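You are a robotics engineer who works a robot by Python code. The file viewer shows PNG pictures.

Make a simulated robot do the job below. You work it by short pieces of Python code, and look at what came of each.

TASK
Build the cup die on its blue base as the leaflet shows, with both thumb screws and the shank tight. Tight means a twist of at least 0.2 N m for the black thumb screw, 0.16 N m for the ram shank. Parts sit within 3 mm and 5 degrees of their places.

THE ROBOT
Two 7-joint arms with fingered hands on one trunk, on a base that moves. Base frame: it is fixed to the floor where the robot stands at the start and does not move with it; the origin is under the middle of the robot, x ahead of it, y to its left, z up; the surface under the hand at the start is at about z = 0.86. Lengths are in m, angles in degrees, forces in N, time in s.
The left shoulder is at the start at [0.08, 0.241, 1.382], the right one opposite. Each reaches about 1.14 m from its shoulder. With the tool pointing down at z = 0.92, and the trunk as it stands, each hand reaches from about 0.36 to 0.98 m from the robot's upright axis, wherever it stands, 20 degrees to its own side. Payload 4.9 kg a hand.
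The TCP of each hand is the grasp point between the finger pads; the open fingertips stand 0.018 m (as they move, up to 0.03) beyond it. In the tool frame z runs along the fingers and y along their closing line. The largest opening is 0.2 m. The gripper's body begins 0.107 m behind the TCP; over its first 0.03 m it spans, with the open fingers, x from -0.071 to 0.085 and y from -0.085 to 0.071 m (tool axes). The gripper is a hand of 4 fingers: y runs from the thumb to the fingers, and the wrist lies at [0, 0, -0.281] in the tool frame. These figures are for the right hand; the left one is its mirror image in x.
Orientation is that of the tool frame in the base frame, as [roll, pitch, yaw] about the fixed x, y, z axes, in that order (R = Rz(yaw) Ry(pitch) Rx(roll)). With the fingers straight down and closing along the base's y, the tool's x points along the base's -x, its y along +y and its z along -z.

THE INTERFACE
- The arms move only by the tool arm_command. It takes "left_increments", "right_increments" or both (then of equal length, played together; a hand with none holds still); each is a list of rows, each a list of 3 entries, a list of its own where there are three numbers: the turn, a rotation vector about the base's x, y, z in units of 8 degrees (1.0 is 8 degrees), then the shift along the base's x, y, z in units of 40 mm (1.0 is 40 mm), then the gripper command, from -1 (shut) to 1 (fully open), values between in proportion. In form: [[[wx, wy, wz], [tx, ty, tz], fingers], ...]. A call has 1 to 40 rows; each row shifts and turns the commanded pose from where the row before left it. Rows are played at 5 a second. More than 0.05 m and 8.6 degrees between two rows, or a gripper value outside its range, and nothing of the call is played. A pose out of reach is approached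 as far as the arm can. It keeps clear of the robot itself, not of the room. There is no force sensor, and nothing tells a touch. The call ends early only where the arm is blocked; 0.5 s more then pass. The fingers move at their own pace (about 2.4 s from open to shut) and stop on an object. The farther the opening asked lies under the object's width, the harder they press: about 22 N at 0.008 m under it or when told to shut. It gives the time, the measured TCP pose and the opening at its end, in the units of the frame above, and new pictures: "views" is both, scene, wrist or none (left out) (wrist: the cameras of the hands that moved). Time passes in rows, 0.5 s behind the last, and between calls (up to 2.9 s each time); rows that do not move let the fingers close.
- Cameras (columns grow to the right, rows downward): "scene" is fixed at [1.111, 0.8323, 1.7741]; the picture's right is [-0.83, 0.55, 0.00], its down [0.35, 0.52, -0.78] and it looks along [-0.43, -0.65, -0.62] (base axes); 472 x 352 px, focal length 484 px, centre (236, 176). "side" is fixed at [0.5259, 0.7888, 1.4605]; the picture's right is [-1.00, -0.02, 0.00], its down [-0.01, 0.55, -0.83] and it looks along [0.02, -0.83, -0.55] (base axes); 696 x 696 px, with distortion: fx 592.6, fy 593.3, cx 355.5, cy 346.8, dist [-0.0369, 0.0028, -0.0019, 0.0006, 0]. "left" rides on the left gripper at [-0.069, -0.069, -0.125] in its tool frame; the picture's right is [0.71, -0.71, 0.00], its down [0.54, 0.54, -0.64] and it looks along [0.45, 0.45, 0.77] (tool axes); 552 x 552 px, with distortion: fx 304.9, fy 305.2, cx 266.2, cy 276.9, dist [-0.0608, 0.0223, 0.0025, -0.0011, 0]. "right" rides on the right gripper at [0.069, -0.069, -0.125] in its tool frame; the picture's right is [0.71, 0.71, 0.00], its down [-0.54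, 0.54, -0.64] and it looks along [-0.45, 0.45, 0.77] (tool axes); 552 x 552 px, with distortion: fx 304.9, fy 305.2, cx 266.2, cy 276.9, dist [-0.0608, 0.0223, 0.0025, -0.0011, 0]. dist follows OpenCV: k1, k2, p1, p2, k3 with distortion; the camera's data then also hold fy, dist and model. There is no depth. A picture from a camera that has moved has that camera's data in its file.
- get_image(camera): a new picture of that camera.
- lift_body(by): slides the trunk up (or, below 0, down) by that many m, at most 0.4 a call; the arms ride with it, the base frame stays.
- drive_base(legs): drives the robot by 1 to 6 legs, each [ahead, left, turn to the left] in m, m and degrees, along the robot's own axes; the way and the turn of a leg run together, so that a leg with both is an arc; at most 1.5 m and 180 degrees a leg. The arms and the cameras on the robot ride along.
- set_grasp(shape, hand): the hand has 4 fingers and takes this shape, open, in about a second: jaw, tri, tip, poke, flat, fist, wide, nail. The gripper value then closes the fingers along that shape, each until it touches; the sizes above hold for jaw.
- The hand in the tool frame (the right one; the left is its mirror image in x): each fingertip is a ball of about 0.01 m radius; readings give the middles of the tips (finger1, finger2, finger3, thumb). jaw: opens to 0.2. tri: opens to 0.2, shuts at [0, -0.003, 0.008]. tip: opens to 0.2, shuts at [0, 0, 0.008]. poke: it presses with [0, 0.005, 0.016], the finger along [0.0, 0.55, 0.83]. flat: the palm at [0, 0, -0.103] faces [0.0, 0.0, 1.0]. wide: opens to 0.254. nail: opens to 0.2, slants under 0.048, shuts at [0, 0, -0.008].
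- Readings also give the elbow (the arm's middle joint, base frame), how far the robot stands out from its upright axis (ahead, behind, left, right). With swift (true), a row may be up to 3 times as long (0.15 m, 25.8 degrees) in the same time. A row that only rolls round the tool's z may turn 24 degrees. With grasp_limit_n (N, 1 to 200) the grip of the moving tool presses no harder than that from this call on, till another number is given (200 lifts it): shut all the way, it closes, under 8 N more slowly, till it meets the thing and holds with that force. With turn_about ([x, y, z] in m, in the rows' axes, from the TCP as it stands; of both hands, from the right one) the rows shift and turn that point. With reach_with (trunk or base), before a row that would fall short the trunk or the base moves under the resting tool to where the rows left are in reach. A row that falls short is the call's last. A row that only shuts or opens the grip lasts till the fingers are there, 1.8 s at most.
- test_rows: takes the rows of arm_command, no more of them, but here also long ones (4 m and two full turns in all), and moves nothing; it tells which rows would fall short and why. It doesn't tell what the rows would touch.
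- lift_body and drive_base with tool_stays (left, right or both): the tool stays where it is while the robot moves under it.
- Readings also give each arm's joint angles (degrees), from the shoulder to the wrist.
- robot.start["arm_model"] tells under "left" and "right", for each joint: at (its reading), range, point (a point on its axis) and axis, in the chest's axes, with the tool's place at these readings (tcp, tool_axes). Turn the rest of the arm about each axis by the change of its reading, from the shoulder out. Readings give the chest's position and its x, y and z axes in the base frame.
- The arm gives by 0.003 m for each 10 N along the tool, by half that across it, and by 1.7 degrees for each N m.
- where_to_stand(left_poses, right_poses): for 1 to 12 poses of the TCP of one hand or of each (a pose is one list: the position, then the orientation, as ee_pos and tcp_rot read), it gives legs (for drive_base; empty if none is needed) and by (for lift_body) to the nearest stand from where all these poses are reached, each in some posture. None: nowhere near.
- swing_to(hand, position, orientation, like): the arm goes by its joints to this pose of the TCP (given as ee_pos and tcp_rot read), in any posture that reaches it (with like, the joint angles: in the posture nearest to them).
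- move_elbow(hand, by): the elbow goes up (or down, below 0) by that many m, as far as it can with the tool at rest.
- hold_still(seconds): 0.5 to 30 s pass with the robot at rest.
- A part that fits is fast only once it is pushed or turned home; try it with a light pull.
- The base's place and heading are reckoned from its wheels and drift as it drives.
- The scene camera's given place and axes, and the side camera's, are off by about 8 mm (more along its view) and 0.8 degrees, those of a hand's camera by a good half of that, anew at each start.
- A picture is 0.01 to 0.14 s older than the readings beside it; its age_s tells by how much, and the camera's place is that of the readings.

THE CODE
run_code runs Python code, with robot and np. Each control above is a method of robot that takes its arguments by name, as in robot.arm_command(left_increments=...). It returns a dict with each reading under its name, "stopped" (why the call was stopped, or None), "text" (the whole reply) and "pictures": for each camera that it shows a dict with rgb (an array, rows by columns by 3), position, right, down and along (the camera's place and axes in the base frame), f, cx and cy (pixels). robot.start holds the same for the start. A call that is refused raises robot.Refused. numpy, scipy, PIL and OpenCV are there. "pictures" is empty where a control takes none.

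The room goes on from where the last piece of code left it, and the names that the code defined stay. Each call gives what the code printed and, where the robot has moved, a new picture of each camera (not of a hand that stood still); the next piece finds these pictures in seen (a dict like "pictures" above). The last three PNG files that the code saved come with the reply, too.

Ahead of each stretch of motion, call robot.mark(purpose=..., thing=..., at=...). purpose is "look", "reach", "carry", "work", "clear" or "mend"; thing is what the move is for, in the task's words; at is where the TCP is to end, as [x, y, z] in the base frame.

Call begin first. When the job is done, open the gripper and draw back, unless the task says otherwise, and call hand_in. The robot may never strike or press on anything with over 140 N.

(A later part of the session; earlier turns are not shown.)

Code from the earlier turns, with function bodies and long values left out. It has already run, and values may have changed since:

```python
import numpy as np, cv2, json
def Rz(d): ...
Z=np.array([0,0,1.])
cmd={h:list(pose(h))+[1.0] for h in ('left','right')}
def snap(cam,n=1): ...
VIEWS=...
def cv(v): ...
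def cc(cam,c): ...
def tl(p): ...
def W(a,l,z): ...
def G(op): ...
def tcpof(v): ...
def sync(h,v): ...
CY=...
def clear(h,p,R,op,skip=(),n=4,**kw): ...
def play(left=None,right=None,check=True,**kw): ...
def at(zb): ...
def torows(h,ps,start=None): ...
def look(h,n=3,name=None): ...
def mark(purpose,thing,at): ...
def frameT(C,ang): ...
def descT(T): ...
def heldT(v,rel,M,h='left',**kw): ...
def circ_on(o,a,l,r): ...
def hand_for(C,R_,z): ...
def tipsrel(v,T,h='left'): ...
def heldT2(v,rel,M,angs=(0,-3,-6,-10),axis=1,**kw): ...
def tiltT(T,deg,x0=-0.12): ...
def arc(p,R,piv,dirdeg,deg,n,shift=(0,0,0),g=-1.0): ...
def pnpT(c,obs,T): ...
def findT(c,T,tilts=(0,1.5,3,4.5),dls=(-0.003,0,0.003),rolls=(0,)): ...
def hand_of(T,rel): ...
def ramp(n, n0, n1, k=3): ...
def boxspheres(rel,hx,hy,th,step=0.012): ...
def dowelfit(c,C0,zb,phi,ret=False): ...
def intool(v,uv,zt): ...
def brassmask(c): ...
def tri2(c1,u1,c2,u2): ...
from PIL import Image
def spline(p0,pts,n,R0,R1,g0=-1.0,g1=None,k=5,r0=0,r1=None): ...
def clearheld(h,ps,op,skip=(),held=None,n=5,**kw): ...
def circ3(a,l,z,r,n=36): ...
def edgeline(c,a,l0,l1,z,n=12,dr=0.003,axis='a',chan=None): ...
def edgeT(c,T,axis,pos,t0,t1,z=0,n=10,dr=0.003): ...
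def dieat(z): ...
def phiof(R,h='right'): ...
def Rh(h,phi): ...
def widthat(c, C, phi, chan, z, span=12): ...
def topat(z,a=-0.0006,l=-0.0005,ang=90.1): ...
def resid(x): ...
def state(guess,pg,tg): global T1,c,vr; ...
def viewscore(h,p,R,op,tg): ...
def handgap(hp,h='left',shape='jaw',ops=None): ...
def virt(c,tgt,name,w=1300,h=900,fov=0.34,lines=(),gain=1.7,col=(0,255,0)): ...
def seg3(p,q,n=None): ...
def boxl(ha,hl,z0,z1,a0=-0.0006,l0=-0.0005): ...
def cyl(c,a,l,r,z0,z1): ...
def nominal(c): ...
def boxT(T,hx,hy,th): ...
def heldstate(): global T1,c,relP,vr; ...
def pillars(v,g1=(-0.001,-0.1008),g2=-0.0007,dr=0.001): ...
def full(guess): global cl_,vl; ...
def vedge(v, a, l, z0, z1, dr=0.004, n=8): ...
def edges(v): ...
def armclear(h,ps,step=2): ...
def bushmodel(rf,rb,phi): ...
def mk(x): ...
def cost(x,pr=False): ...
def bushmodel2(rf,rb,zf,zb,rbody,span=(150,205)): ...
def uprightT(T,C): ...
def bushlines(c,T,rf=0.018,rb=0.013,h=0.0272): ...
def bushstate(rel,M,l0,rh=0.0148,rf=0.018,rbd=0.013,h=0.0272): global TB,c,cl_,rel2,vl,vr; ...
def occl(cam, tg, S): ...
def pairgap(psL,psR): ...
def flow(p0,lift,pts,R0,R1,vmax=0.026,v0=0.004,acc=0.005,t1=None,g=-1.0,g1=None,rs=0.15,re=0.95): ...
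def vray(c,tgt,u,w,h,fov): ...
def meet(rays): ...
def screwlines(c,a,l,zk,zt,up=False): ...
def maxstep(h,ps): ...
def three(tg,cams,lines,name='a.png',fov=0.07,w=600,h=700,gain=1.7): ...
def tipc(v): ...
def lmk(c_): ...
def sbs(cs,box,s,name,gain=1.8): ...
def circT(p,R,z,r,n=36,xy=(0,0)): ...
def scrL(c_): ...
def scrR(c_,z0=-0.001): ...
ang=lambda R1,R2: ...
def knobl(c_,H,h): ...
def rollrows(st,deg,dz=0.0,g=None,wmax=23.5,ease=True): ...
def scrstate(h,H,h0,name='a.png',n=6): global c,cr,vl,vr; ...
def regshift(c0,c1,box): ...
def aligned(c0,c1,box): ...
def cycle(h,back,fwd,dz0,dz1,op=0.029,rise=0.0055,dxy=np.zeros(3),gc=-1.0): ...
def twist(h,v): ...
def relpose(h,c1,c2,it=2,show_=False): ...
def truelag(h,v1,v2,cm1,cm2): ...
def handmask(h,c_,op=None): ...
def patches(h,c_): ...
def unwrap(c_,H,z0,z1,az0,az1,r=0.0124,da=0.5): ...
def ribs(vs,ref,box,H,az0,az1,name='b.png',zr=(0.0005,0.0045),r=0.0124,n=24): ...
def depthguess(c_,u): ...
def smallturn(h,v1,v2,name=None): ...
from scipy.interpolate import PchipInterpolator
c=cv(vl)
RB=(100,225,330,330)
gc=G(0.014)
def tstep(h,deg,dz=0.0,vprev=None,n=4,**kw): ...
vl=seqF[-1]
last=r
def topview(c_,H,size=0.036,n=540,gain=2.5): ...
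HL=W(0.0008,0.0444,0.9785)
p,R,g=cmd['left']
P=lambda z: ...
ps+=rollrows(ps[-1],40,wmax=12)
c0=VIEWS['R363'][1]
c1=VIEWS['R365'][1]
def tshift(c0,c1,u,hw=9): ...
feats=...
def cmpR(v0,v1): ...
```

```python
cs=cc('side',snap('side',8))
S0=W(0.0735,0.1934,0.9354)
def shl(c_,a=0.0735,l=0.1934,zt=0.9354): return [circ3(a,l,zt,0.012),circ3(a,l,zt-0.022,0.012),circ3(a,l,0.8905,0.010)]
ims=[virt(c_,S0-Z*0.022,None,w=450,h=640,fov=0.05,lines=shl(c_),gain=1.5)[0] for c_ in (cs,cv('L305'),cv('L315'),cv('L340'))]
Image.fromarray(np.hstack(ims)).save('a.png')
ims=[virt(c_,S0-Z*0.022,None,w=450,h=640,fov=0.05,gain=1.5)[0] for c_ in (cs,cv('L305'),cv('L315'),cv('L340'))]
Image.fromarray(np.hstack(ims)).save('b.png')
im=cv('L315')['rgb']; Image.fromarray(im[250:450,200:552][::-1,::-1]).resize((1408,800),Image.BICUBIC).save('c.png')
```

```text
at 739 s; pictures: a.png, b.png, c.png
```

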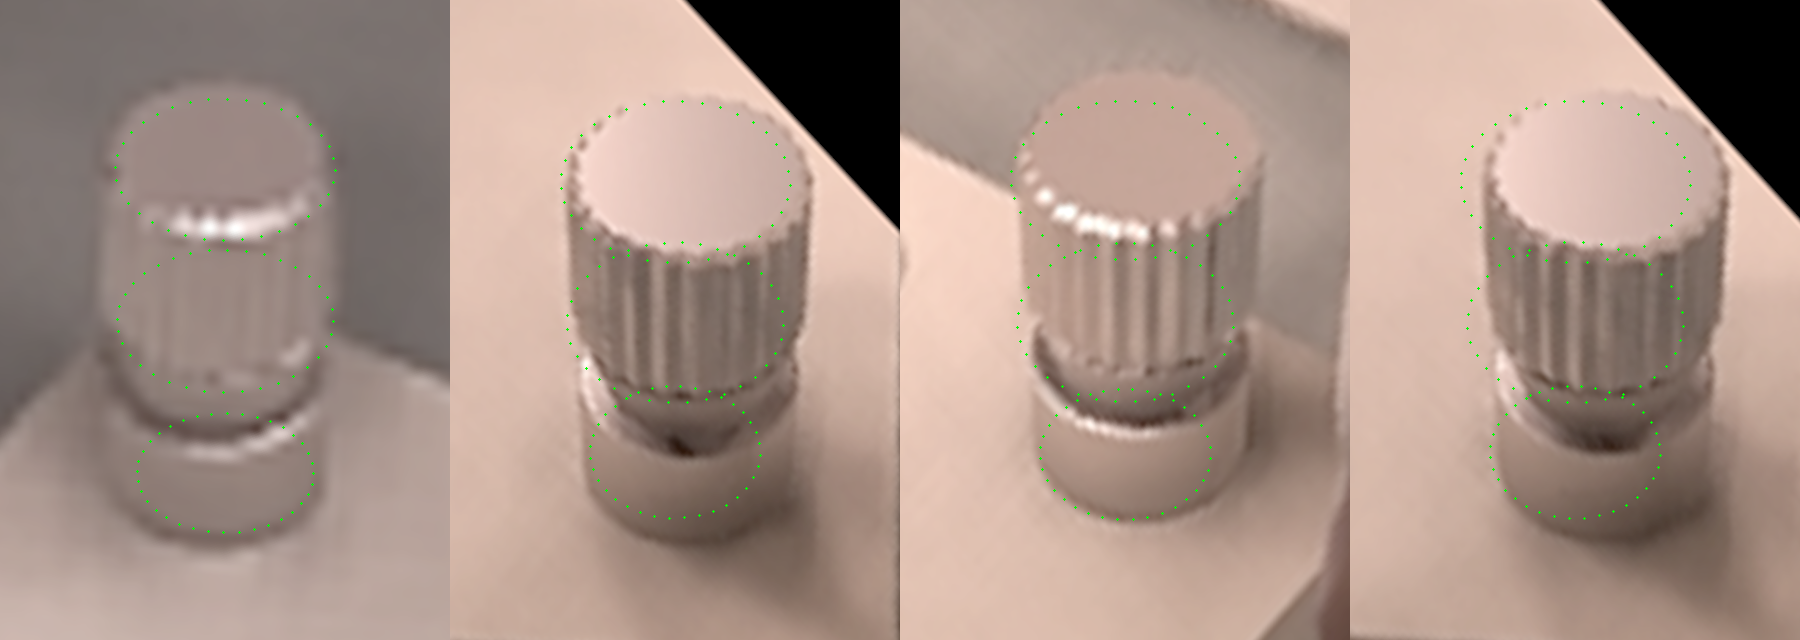

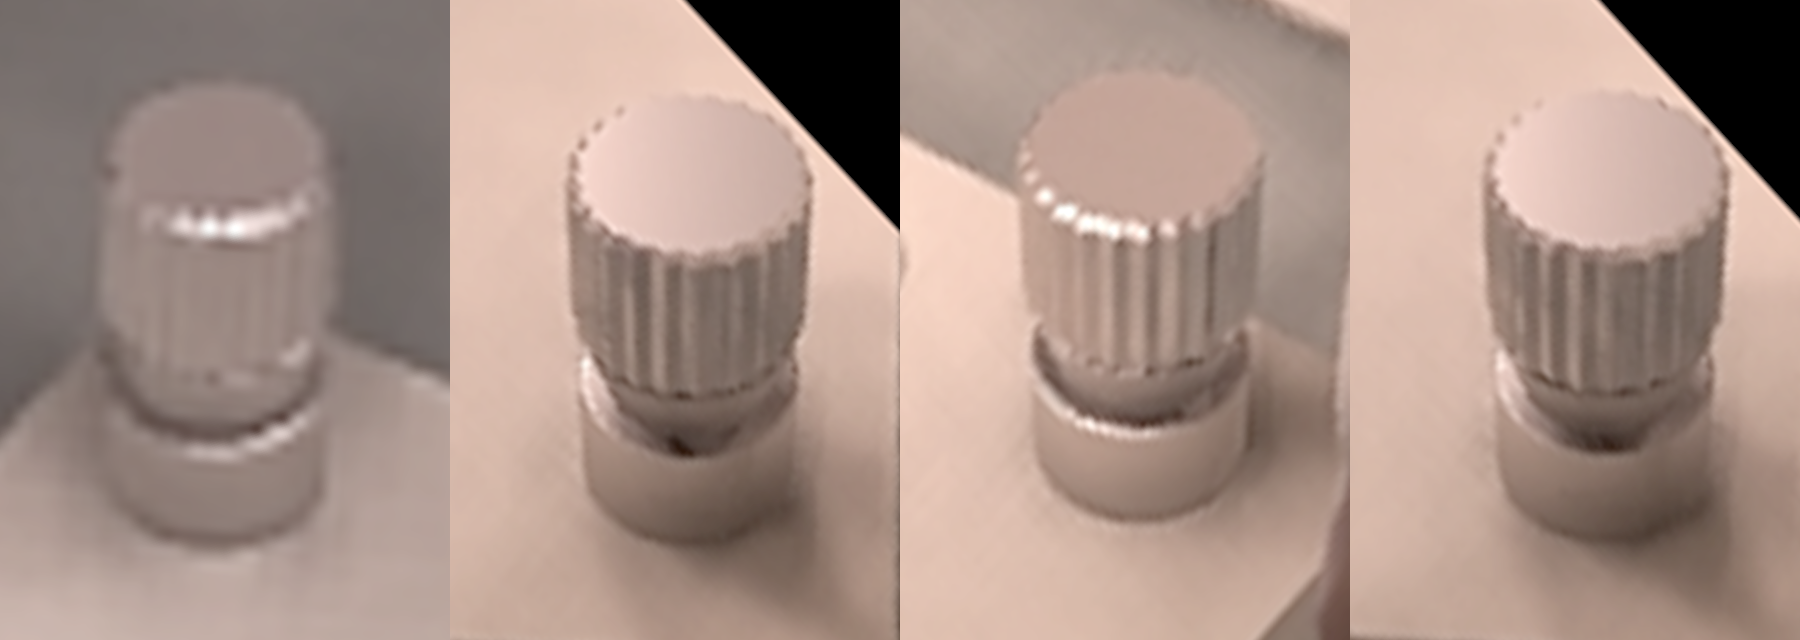

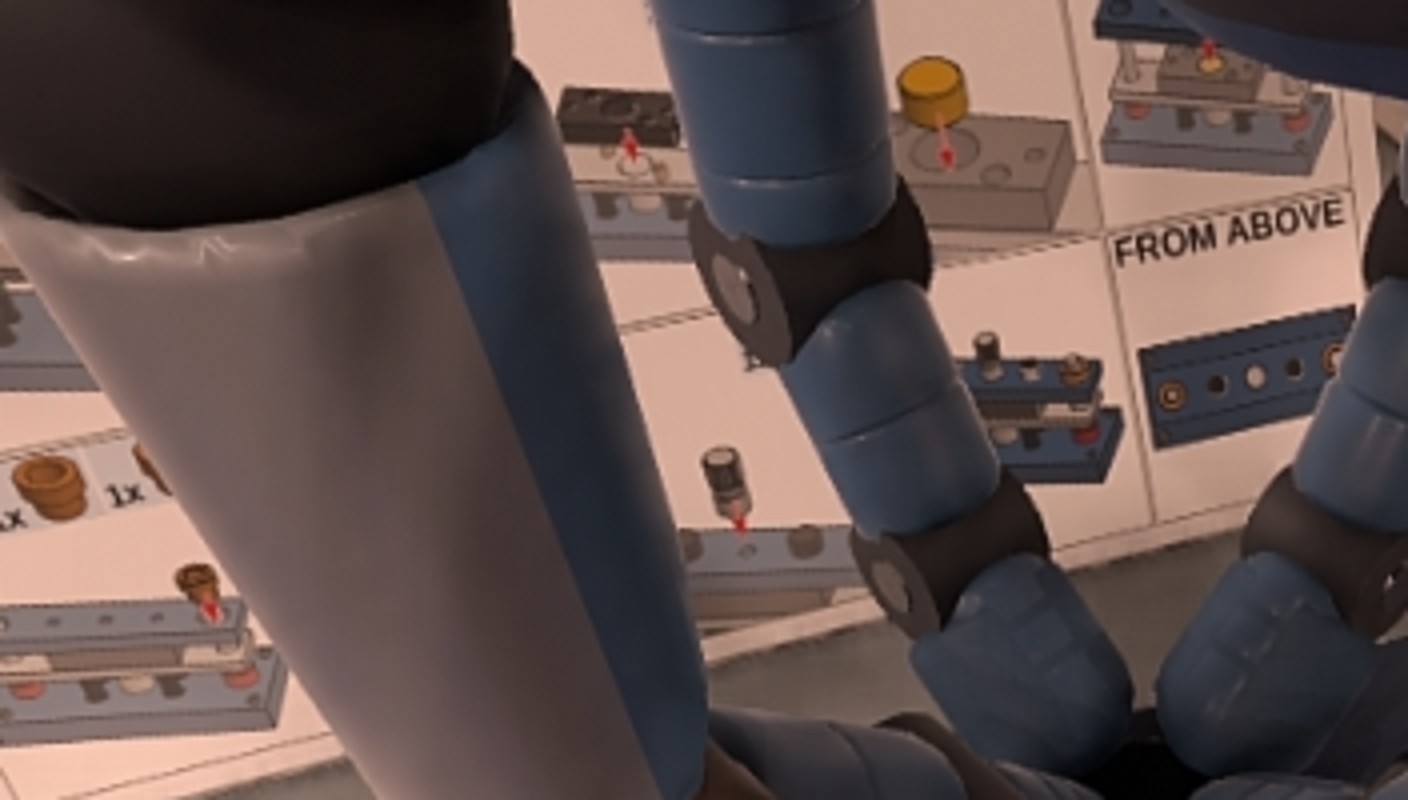

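```python
CY['shank']=(0.0755,0.1934,0.0125,0.8605,0.9354)
p,R,g=cmd['left']; print(tl(p),phiof(R,'left'))
def rollpath(pts,R0,deg,g0,g1,wmax=8.4,gs=(0.3,0.9)):
    P=np.array(pts); s=np.r_[0,np.cumsum(np.linalg.norm(np.diff(P,axis=0),axis=1))]
    f=PchipInterpolator(s,P)
    for n in range(3,80):
        w=np.minimum(np.minimum(3+3*np.arange(n),3+3*np.arange(n)[::-1]),wmax)
        if w.sum()>=abs(deg): break
    t=np.cumsum(w)/w.sum()
    return [(f(x*s[-1]),R0@Rz(deg*x),g0+(g1-g0)*np.clip((x-gs[0])/(gs[1]-gs[0]),0,1)) for x in t]
for phi in (115,100,90):
    pre=[(p+Z*0.005,R,g),(p+Z*0.011,R,g),(p+Z*0.018,R,g),(p+Z*0.025,R,g)]
    q=pre[-1][0]; deg=-(phi-phiof(R,'left'))
    ps=pre+rollpath([q,W(0.008,0.055,1.03),W(0.04,0.11,1.03),W(0.07,0.175,1.0),W(0.0755,0.1934,0.965)],R,deg,g,G(0.042))
    print(phi,len(ps),maxstep('left',ps),clearheld('left',ps[4:],0.042)[:4] if False else [clear('left',a,b,(c_+1)*0.1)[0] for a,b,c_ in ps[4::4]])
    R1=ps[-1][1]
    more=[(W(0.0755,0.1934,0.93),R1,G(0.04)),(W(0.0755,0.1934,0.98),R1,G(0.04)),(W(0.07,0.15,1.03),R1,G(0.04)),(W(0.045,0.06,1.052),R1,G(0.04)),(W(0.0,0.0,1.052),Rh('left',120),G(0.04))]
    t=robot.test_rows(left_increments=torows('left',ps+more[:40-len(ps)])); print(t['text'][:600])
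```

```text
[0.0008 0.0444 0.992 ] -135.18211777574933
115 36 (np.float64(7.2), np.float64(8.3)) [(10.2, 'kL'), (20.2, 'pL'), (15.3, 'pL'), (18.8, 'pL'), (28.6, 'B2s'), (31.3, 'topp'), (34.9, 'topp'), (23.5, 'topp')]
every row is in reach
left fingertips at the last pose, as now bent (base frame): [[0.523, 0.059, 1.045], [0.525, 0.075, 1.043], [0.503, 0.073, 1.044], [0.505, 0.054, 1.044]]
100 34 (np.float64(7.7), np.float64(8.4)) [(10.3, 'kL'), (19.5, 'pL'), (15.3, 'pL'), (20.5, 'pL'), (28.1, 'topp'), (32.4, 'topp'), (36.2, 'topp'), (19.3, 'topp')]
every row is in reach
left fingertips at the last pose, as now bent (base frame): [[0.457, 0.024, 1.045], [0.458, 0.04, 1.043], [0.436, 0.036, 1.044], [0.439, 0.018, 1.044]]
90 33 (np.float64(8.0), np.float64(8.3)) [(10.4, 'kL'), (19.1, 'pL'), (15.5, 'pL'), (21.7, 'pL'), (27.0, 'topp'), (32.8, 'topp'), (34.7, 'shank'), (17.9, 'shank')]
every row is in reach
left fingertips at the last pose, as now bent (base frame): [[0.457, 0.025, 1.045], [0.458, 0.041, 1.043], [0.436, 0.037, 1.044], [0.44, 0.018, 1.044]]
at 739 s; pictures: scene, side
```

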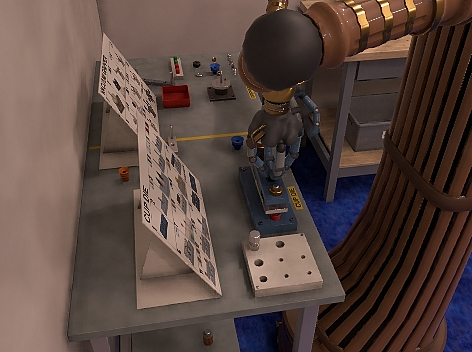

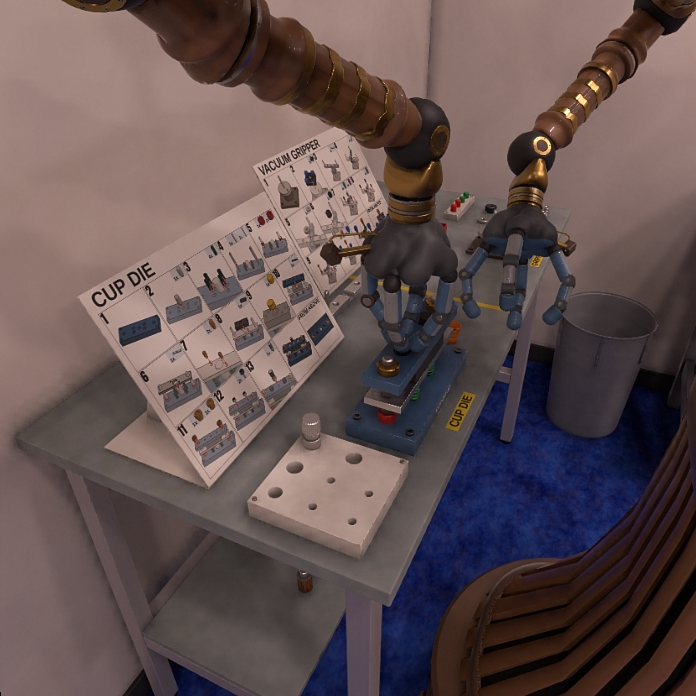

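```python
phi=105
pre=[(p+Z*0.005,R,g),(p+Z*0.011,R,g),(p+Z*0.018,R,g),(p+Z*0.025,R,g)]
q=pre[-1][0]; deg=-(phi-phiof(R,'left')); p1=W(0.0755,0.1934,0.963)
ps=pre+rollpath([q,W(0.008,0.055,1.032),W(0.04,0.11,1.032),W(0.07,0.175,1.0),p1],R,deg,g,G(0.042))
print(len(ps),maxstep('left',ps))
mark('reach','ram shank',p1)
r=play(left=ps+[ps[-1]],grasp_limit_n=200)
vl=look('left',6); c=cv(vl); print(tl(tcpof(vl)[0]),last['left_elbow'])
cs=cc('side',snap('side',6))
def shl(c_,a=0.0755,l=0.1934,zt=0.9354): return [circ3(a,l,zt,0.0125),circ3(a,l,zt-0.021,0.0125),circ3(a,l,0.8905,0.0125)]
three(W(0.0755,0.1934,0.925),(c,cs),shl,fov=0.08,w=700,h=700)
```

```text
35 (np.float64(7.6), np.float64(8.2))
t 747.0 stopped None
left pos [0.5955 0.1725 0.9624] err mm [-0.3  0.4 -0.6] rot err [-0.1  0.5  0.3] open 0.043 q [64.1, 49.7, -110.8, 121.0, 46.1, -95.7, 119.7]
L366 err mm [-0.6 -0.4 -0.5] rot [-0.03  0.47  0.35]
[0.0749 0.193  0.9625] [0.5225, 0.5848, 1.2317]
at 747 s; pictures: scene, left, side, a.png
```

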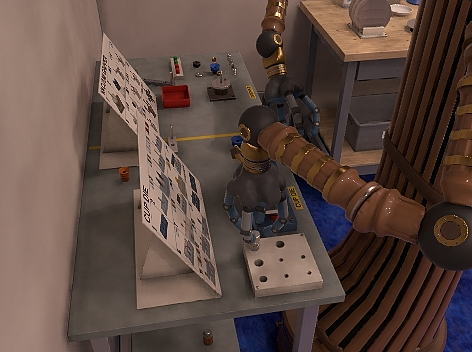

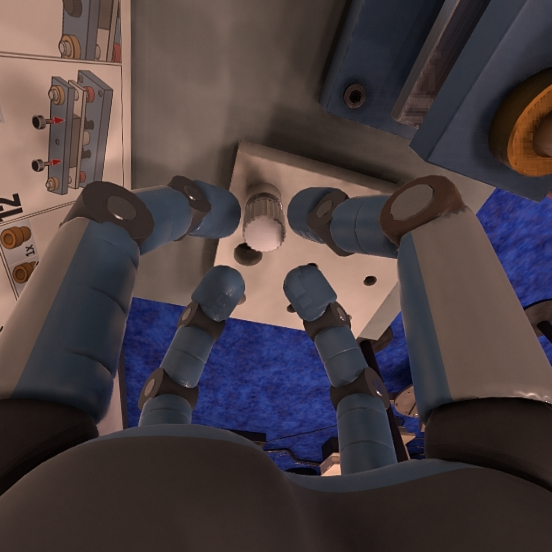

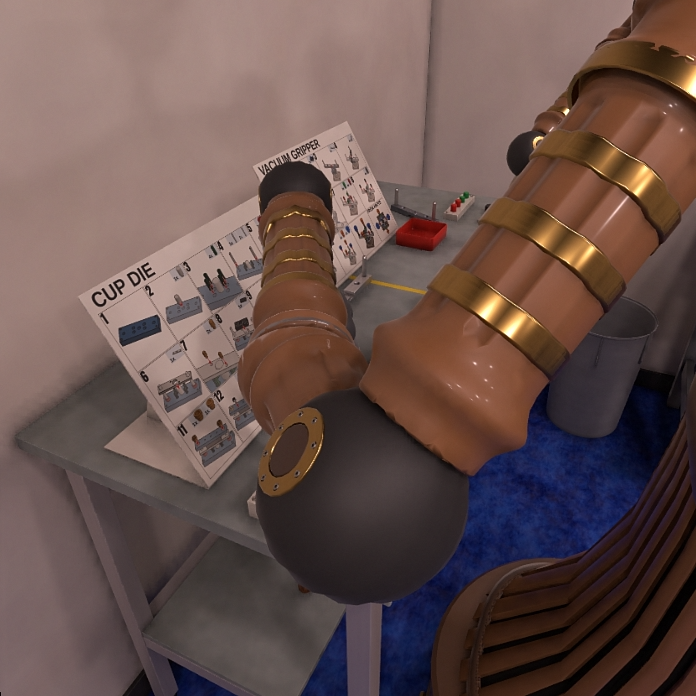

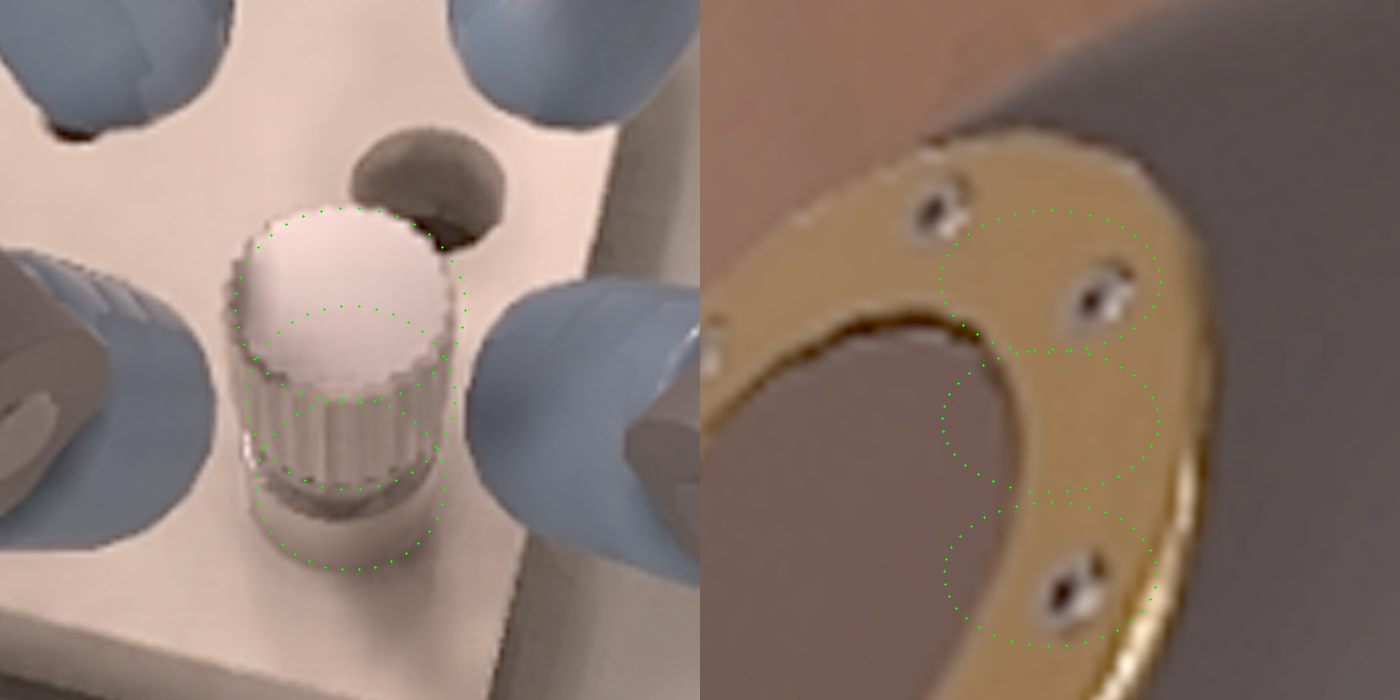

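```python
sync('left',vl); p,R,g=cmd['left']; R=Rh('left',105); p1=W(0.0744,0.1931,0.9305)
mark('reach','ram shank',p1)
ps=[(p+(p1-p)*x,R,G(o)) for x,o in ((0.15,0.042),(0.42,0.04),(0.7,0.037),(0.9,0.034),(1,0.032),(1,0.032))]+[(p1,R,gc)]*2
r=play(left=ps,grasp_limit_n=13)
vl=look('left',6); c=cv(vl); twist('left',vl); print(tl(tcpof(vl)[0]),last['left_opening'])
vr=look('right',6); cr=cv(vr)
three(W(0.0744,0.1931,0.925),(c,),lambda c_:shl(c_,0.0744,0.1931),fov=0.08,w=700,h=700); vS0=vl
```

```text
t 749.2 stopped None
left pos [0.5938 0.1732 0.9303] err mm [-0.9  0.9 -0.2] rot err [ 0.3 -0.2 -0.2] open 0.0304 q [64.8, 48.6, -113.9, 118.2, 43.0, -92.7, 118.3]
L367 err mm [-1.   0.4 -0.2] rot [ 0.26 -0.2  -0.23]
phi 104.8 lag -0.23  tang [ 0.6 -1.3 -0.6 -0.4] mean -0.4  rad [20.2 20.4 20.5 21. ]  z [6.5 5.9 5.6 5.9]  dz -0.2
[0.0734 0.1935 0.9303] 0.0304
R368 err mm [-1.3 -0.  -0.6] rot [ 0.04 -0.05  0.05]
at 749 s; pictures: scene, left, side, a.png
```

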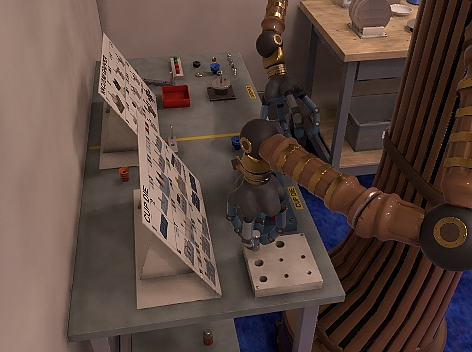

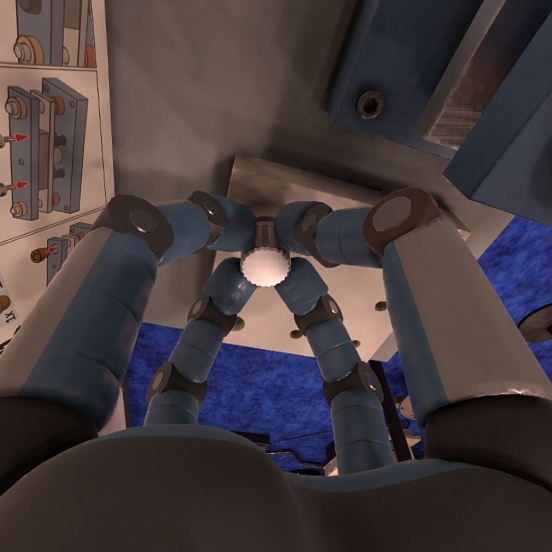

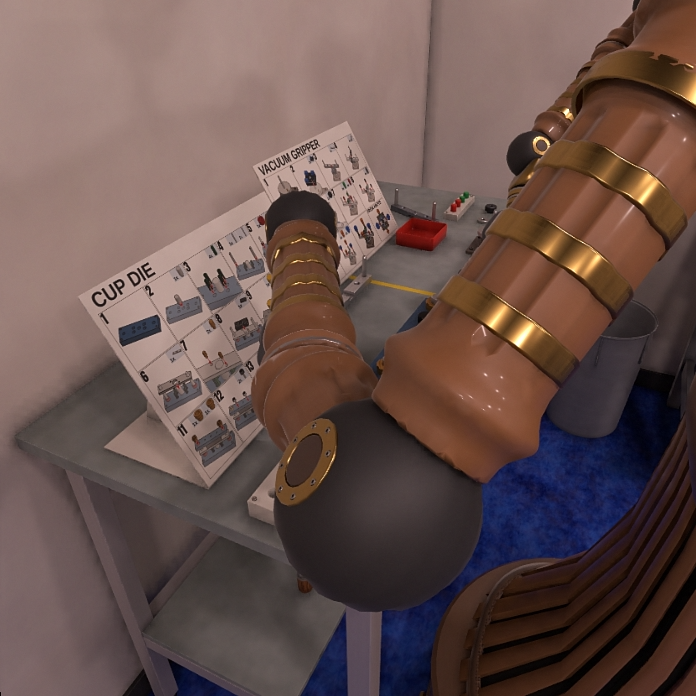

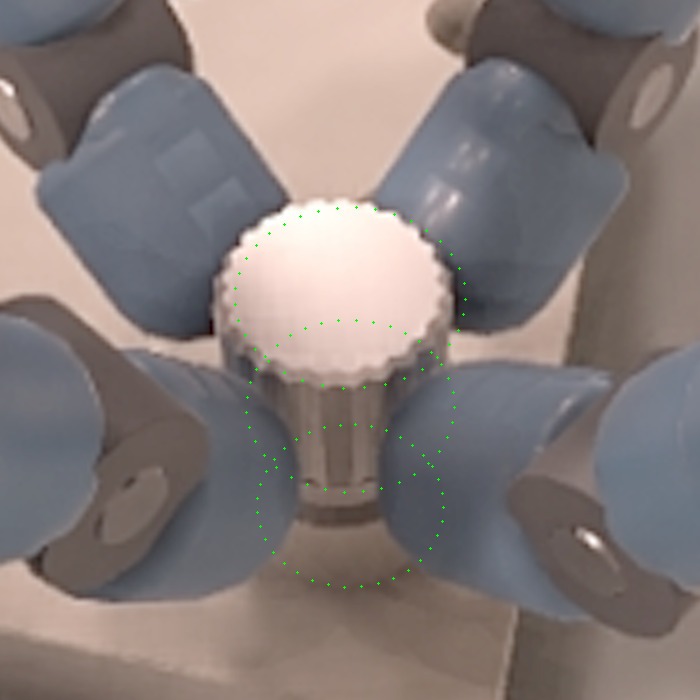

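```python
p,R,g=cmd['left']; p1=p+Z*0.05
mark('carry','ram shank',W(0,-0.002,1.05))
ps=[(p+Z*z,R,g) for z in (0.003,0.008,0.014,0.021,0.029,0.037,0.044,0.049,0.05)]
r=play(left=ps,grasp_limit_n=13)
vl=look('left',6); c=cv(vl); twist('left',vl); print(tl(tcpof(vl)[0]),last['left_opening']); vS1=vl
def crop(c_,box=(205,185,325,315),k=6): return np.array(Image.fromarray(np.clip(c_['rgb'][box[1]:box[3],box[0]:box[2]][::-1,::-1]*1.5,0,255).astype(np.uint8)).resize(((box[2]-box[0])*k,(box[3]-box[1])*k),Image.BICUBIC))
Image.fromarray(np.hstack([crop(cv(vS0)),crop(c)])).save('a.png')
sc=cc('scene',snap('scene',6)); vr=look('right',6); cr=cv(vr)
pt=tcpof(vl)[0]
three(pt-Z*0.025,(sc,cr),lambda c_:[],name='b.png',fov=0.12,w=700,h=700)
```

```text
t 751.3 stopped None
left pos [0.5945 0.1724 0.9804] err mm [-0.2  0.1 -0.1] rot err [ 0.2 -0.2 -0.2] open 0.0304 q [63.9, 50.1, -109.7, 123.1, 46.4, -97.8, 120.2]
L369 err mm [-0.4 -0.2  0.2] rot [ 0.24 -0.23 -0.2 ]
phi 104.8 lag -0.20  tang [ 0.6  0.3 -0.1 -0.4] mean 0.1  rad [20.2 20.1 20.  21. ]  z [6.5 6.1 5.6 5.9]  dz 0.2
[0.074  0.1929 0.9807] 0.0304
R370 err mm [-1.2 -0.  -0.6] rot [ 0.04 -0.05  0.05]
at 751 s; pictures: scene, left, side, a.png, b.png
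```

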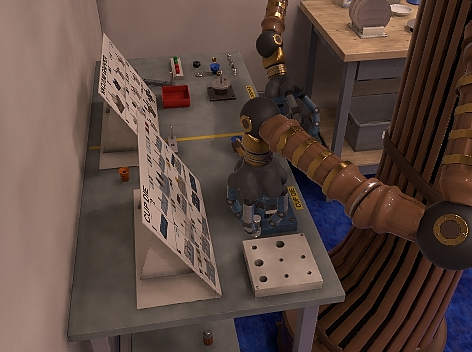

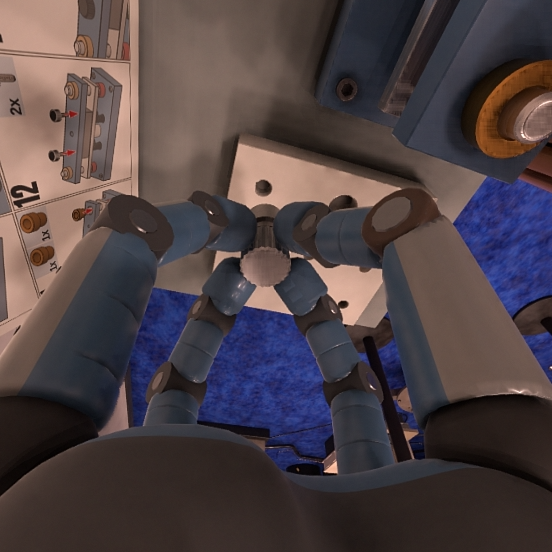

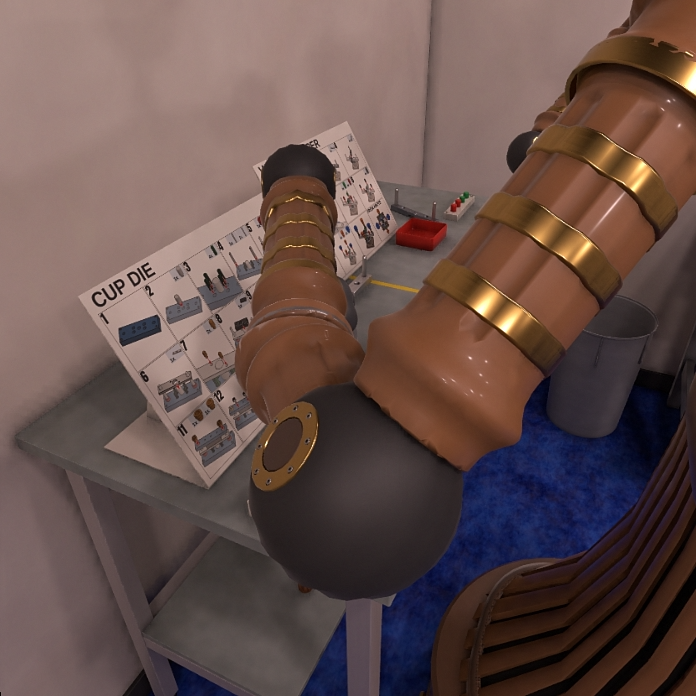

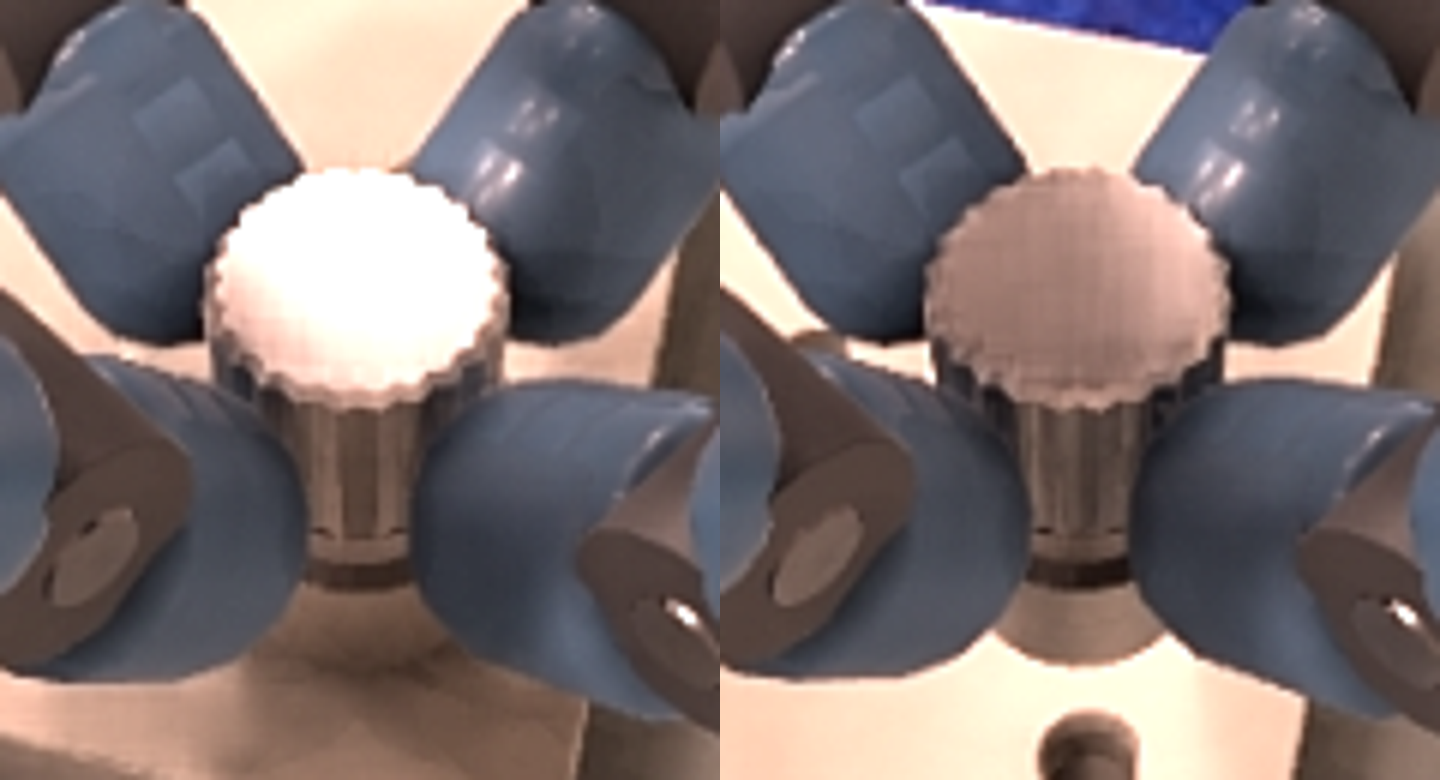

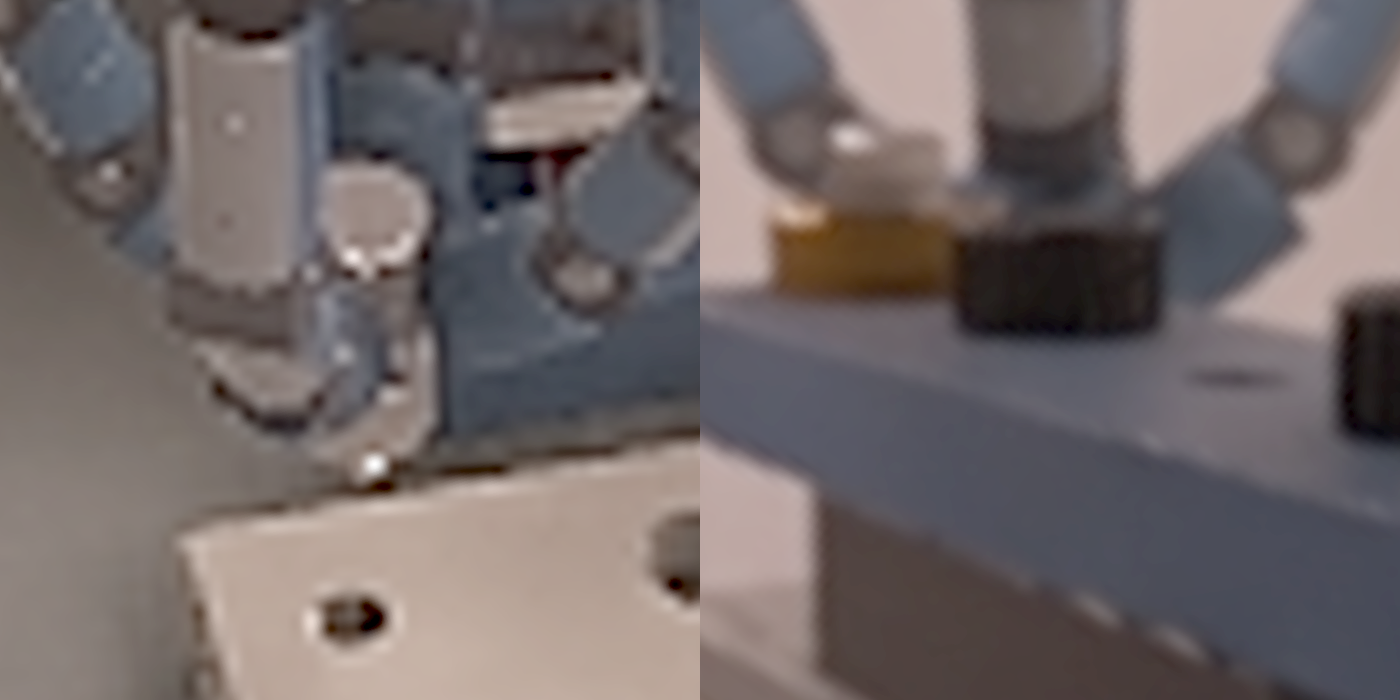

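```python
heldS=np.array([[0,0,z,0.0135] for z in (0.0,0.01,0.02,0.03,0.035)]+[[0,0,z,0.006] for z in (0.045,0.052)])
sync('left',vl); p,R,g=cmd['left']; HC=W(-0.0003,-0.002,0.9785); p1=HC.copy(); p1[2]=1.043; R1=Rh('left',112)
ps=flow(p,0.004,[W(0.068,0.158,1.025),W(0.05,0.09,1.053),W(0.02,0.02,1.056),p1],R,R1,vmax=0.016,v0=0.004,acc=0.003,g=g,g1=g,t1=None)
CY.pop('shank',None)
print(len(ps),maxstep('left',ps),clearheld('left',ps,0.024,held=heldS),handgap(ps))
t=robot.test_rows(left_increments=torows('left',ps+rollrows(ps[-1],330,dz=-0.018))); print(t['text'][:500])
```

```text
19 (np.float64(15.6), np.float64(0.7)) [(6.2, 'topp'), (16.5, 'kL'), (24.7, 'kR'), (26.3, 'die'), (32.8, 'B2s')] 84.0
every row is in reach
left fingertips at the last pose, as now bent (base frame): [[0.467, 0.019, 1.019], [0.454, 0.045, 1.019], [0.429, 0.032, 1.019], [0.442, 0.006, 1.019]]
at 751 s; pictures: scene, side
```

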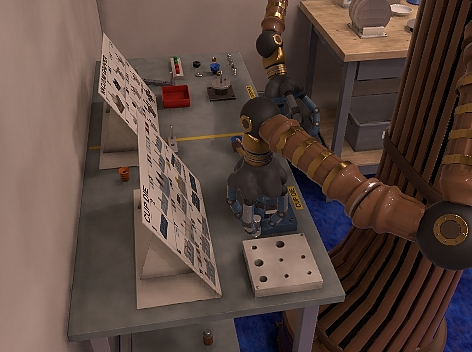

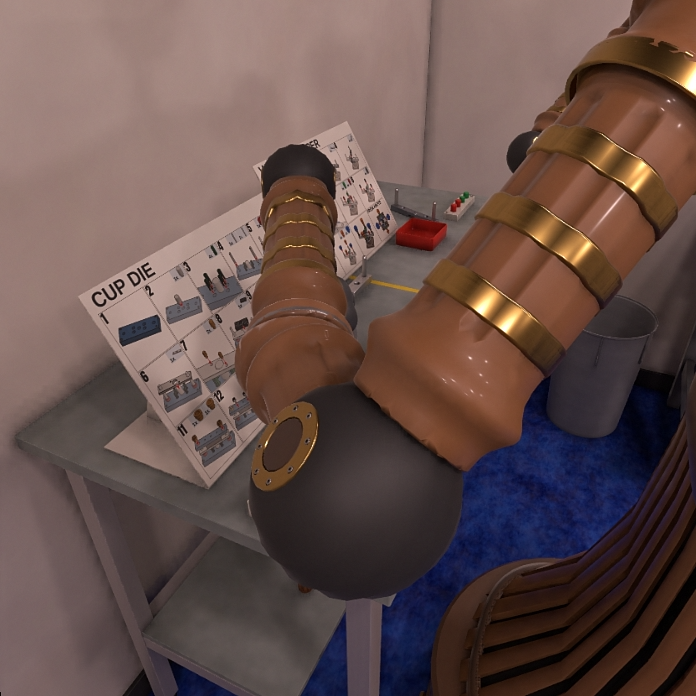

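```python
mark('carry','ram shank',p1)
r=play(left=ps+[ps[-1]],grasp_limit_n=13)
vl=look('left',6); c=cv(vl); vr=look('right',8); cr=cv(vr); twist('left',vl); print(tl(tcpof(vl)[0]),last['left_opening']); vS2=vl
Image.fromarray(np.hstack([crop(cv(vS1)),crop(c)])).save('a.png')
def shheld(v,dz=0.0):
    p_,R_=tcpof(v); out=[]
    for z,r_ in ((-0.005,0.0125),(0.040,0.0125),(0.050,0.005)):
        q=tl(p_+R_[:,2]*(z+dz)); out.append(circ3(q[0],q[1],q[2],r_))
    return out
hc=tl(HC)
three(HC+Z*0.022,(c,cr),lambda c_:shheld(vl)+[circ3(hc[0],hc[1],hc[2],0.0055)],name='b.png',fov=0.07,w=700,h=900,gain=2)
```

```text
t 755.5 stopped None
left pos [0.446  0.025  1.0428] err mm [ 0.2 -0.7 -0.2] rot err [-0.4  0.1  0.2] open 0.0305 q [32.0, 50.7, -101.9, 127.6, 51.4, -104.8, 158.8]
L371 err mm [ 0.6 -1.1  0.1] rot [-0.32  0.05  0.16]
R372 err mm [-1.2 -0.5 -0.7] rot [ 0.05 -0.06  0.05]
phi 112.2 lag 0.16  tang [ 0.4 -0.7  0.4 -0.4] mean -0.1  rad [19.1 19.9 21.2 21. ]  z [6.2 6.4 6.1 5.9]  dz 0.1
[ 0.0003 -0.0031  1.0431] 0.0305
at 756 s; pictures: scene, left, side, a.png, b.png
```

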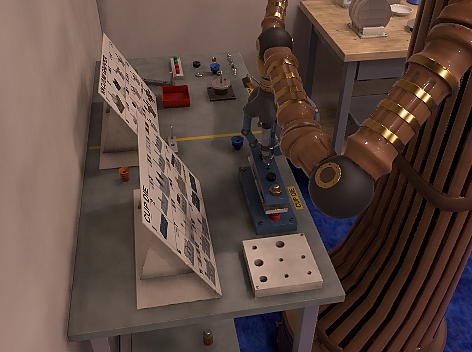

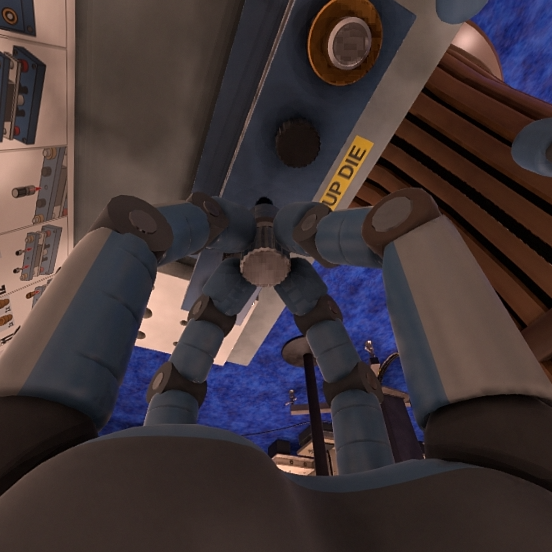

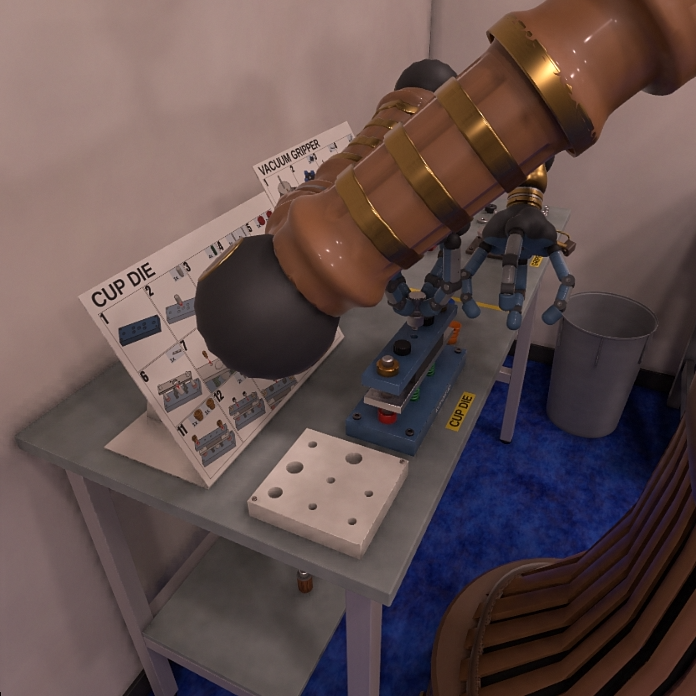

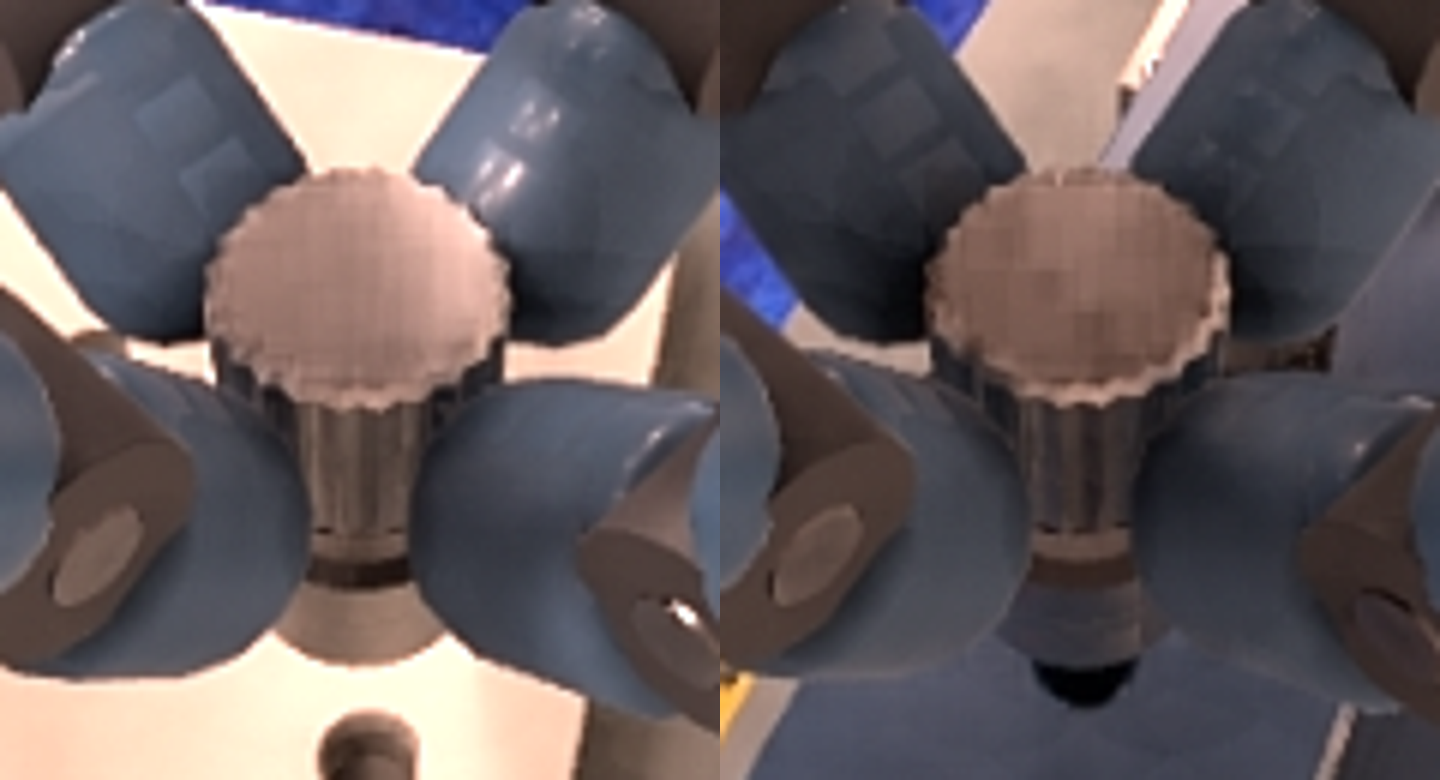

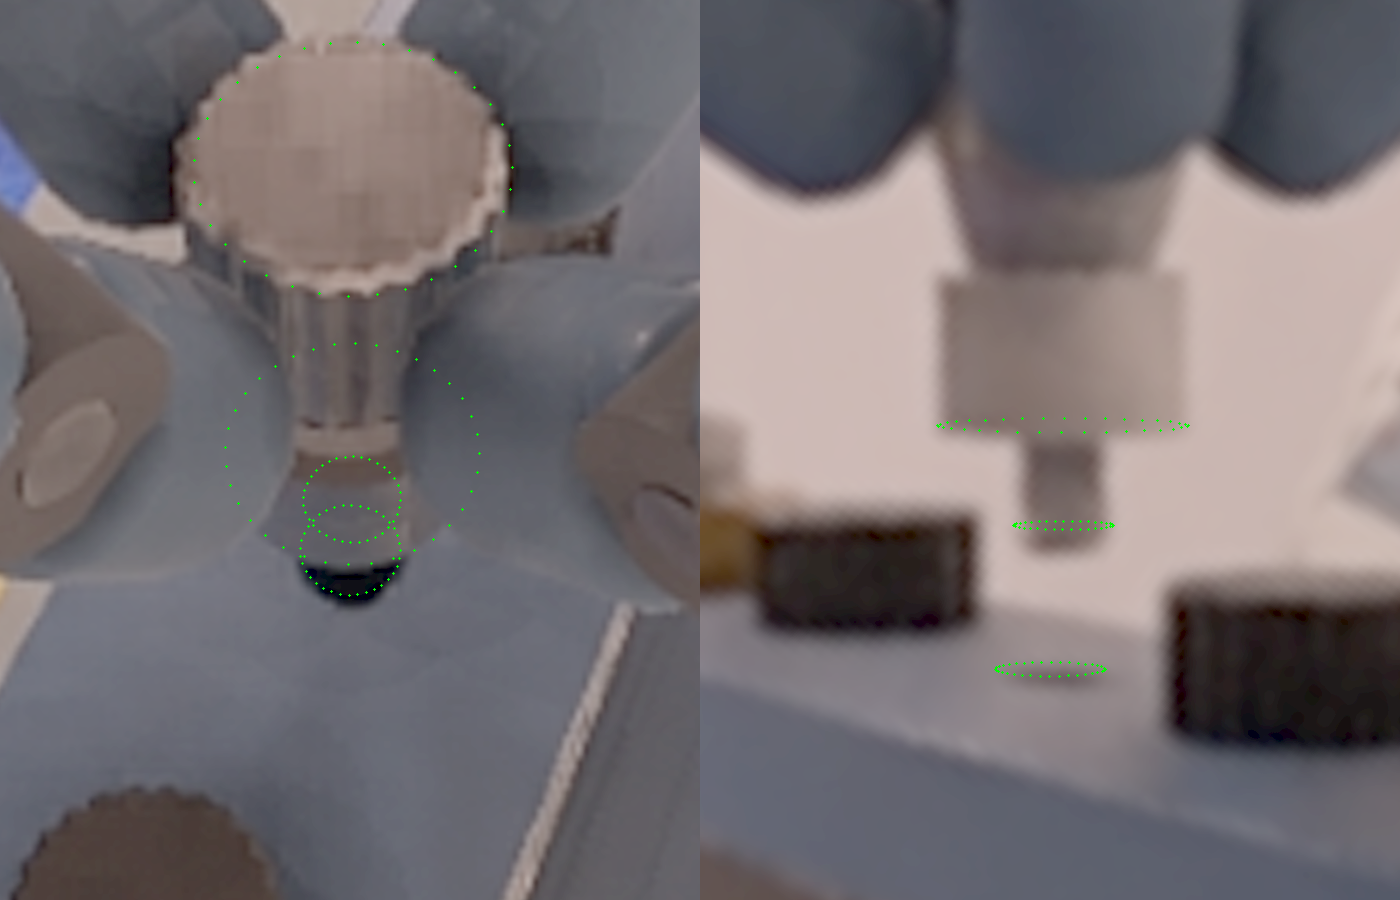

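```python
sync('left',vl); p,R,g=cmd['left']; q=tl(p); p1=W(q[0]-0.0007,q[1]+0.0006,1.0238); R=Rh('left',112)
mark('carry','ram shank',p1)
ps=[(np.r_[(p+(p1-p)*min(1,x*2.5))[:2],(p+(p1-p)*x)[2]],R,g) for x in (0.12,0.32,0.52,0.7,0.85,0.95,1,1)]
r=play(left=ps,grasp_limit_n=13)
def shstate(name='a.png',n=6,dz=0.0,gap=None):
    global vl,vr,c,cr
    vl=look('left',n); c=cv(vl); vr=look('right',8); cr=cv(vr); twist('left',vl); print(tl(tcpof(vl)[0]),last['left_opening'],'q7',last['left_joint angles'][6])
    hc=tl(HC); L=(lambda c_:shheld(vl,dz)[:2]+[circ3(hc[0],hc[1],hc[2],0.0055)]) if gap is None else (lambda c_:[circ3(hc[0],hc[1],hc[2]+gap+z,0.0125) for z in (0,0.0445)])
    three(HC+Z*0.024,(c,cr),L,name=name,fov=0.07,w=700,h=800,gain=2)
shstate()
```

```text
t 757.2 stopped None
left pos [0.4471 0.0265 1.0238] err mm [1.6 1.2 0. ] rot err [-0.1  0.  -0.2] open 0.0306 q [32.7, 50.0, -103.8, 126.1, 49.7, -103.3, 157.5]
L373 err mm [0.8 0.7 0.3] rot [-0.05 -0.04 -0.17]
R374 err mm [-1.2 -0.5 -0.7] rot [ 0.05 -0.06  0.05]
phi 111.8 lag -0.17  tang [ 0.9 -0.8  0.2 -0.4] mean -0.0  rad [19.9 20.3 20.4 21. ]  z [6.1 5.6 6.5 5.9]  dz 0.3
[ 0.0005 -0.0018  1.0241] 0.0306 q7 157.5
at 757 s; pictures: scene, left, side, a.png
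```

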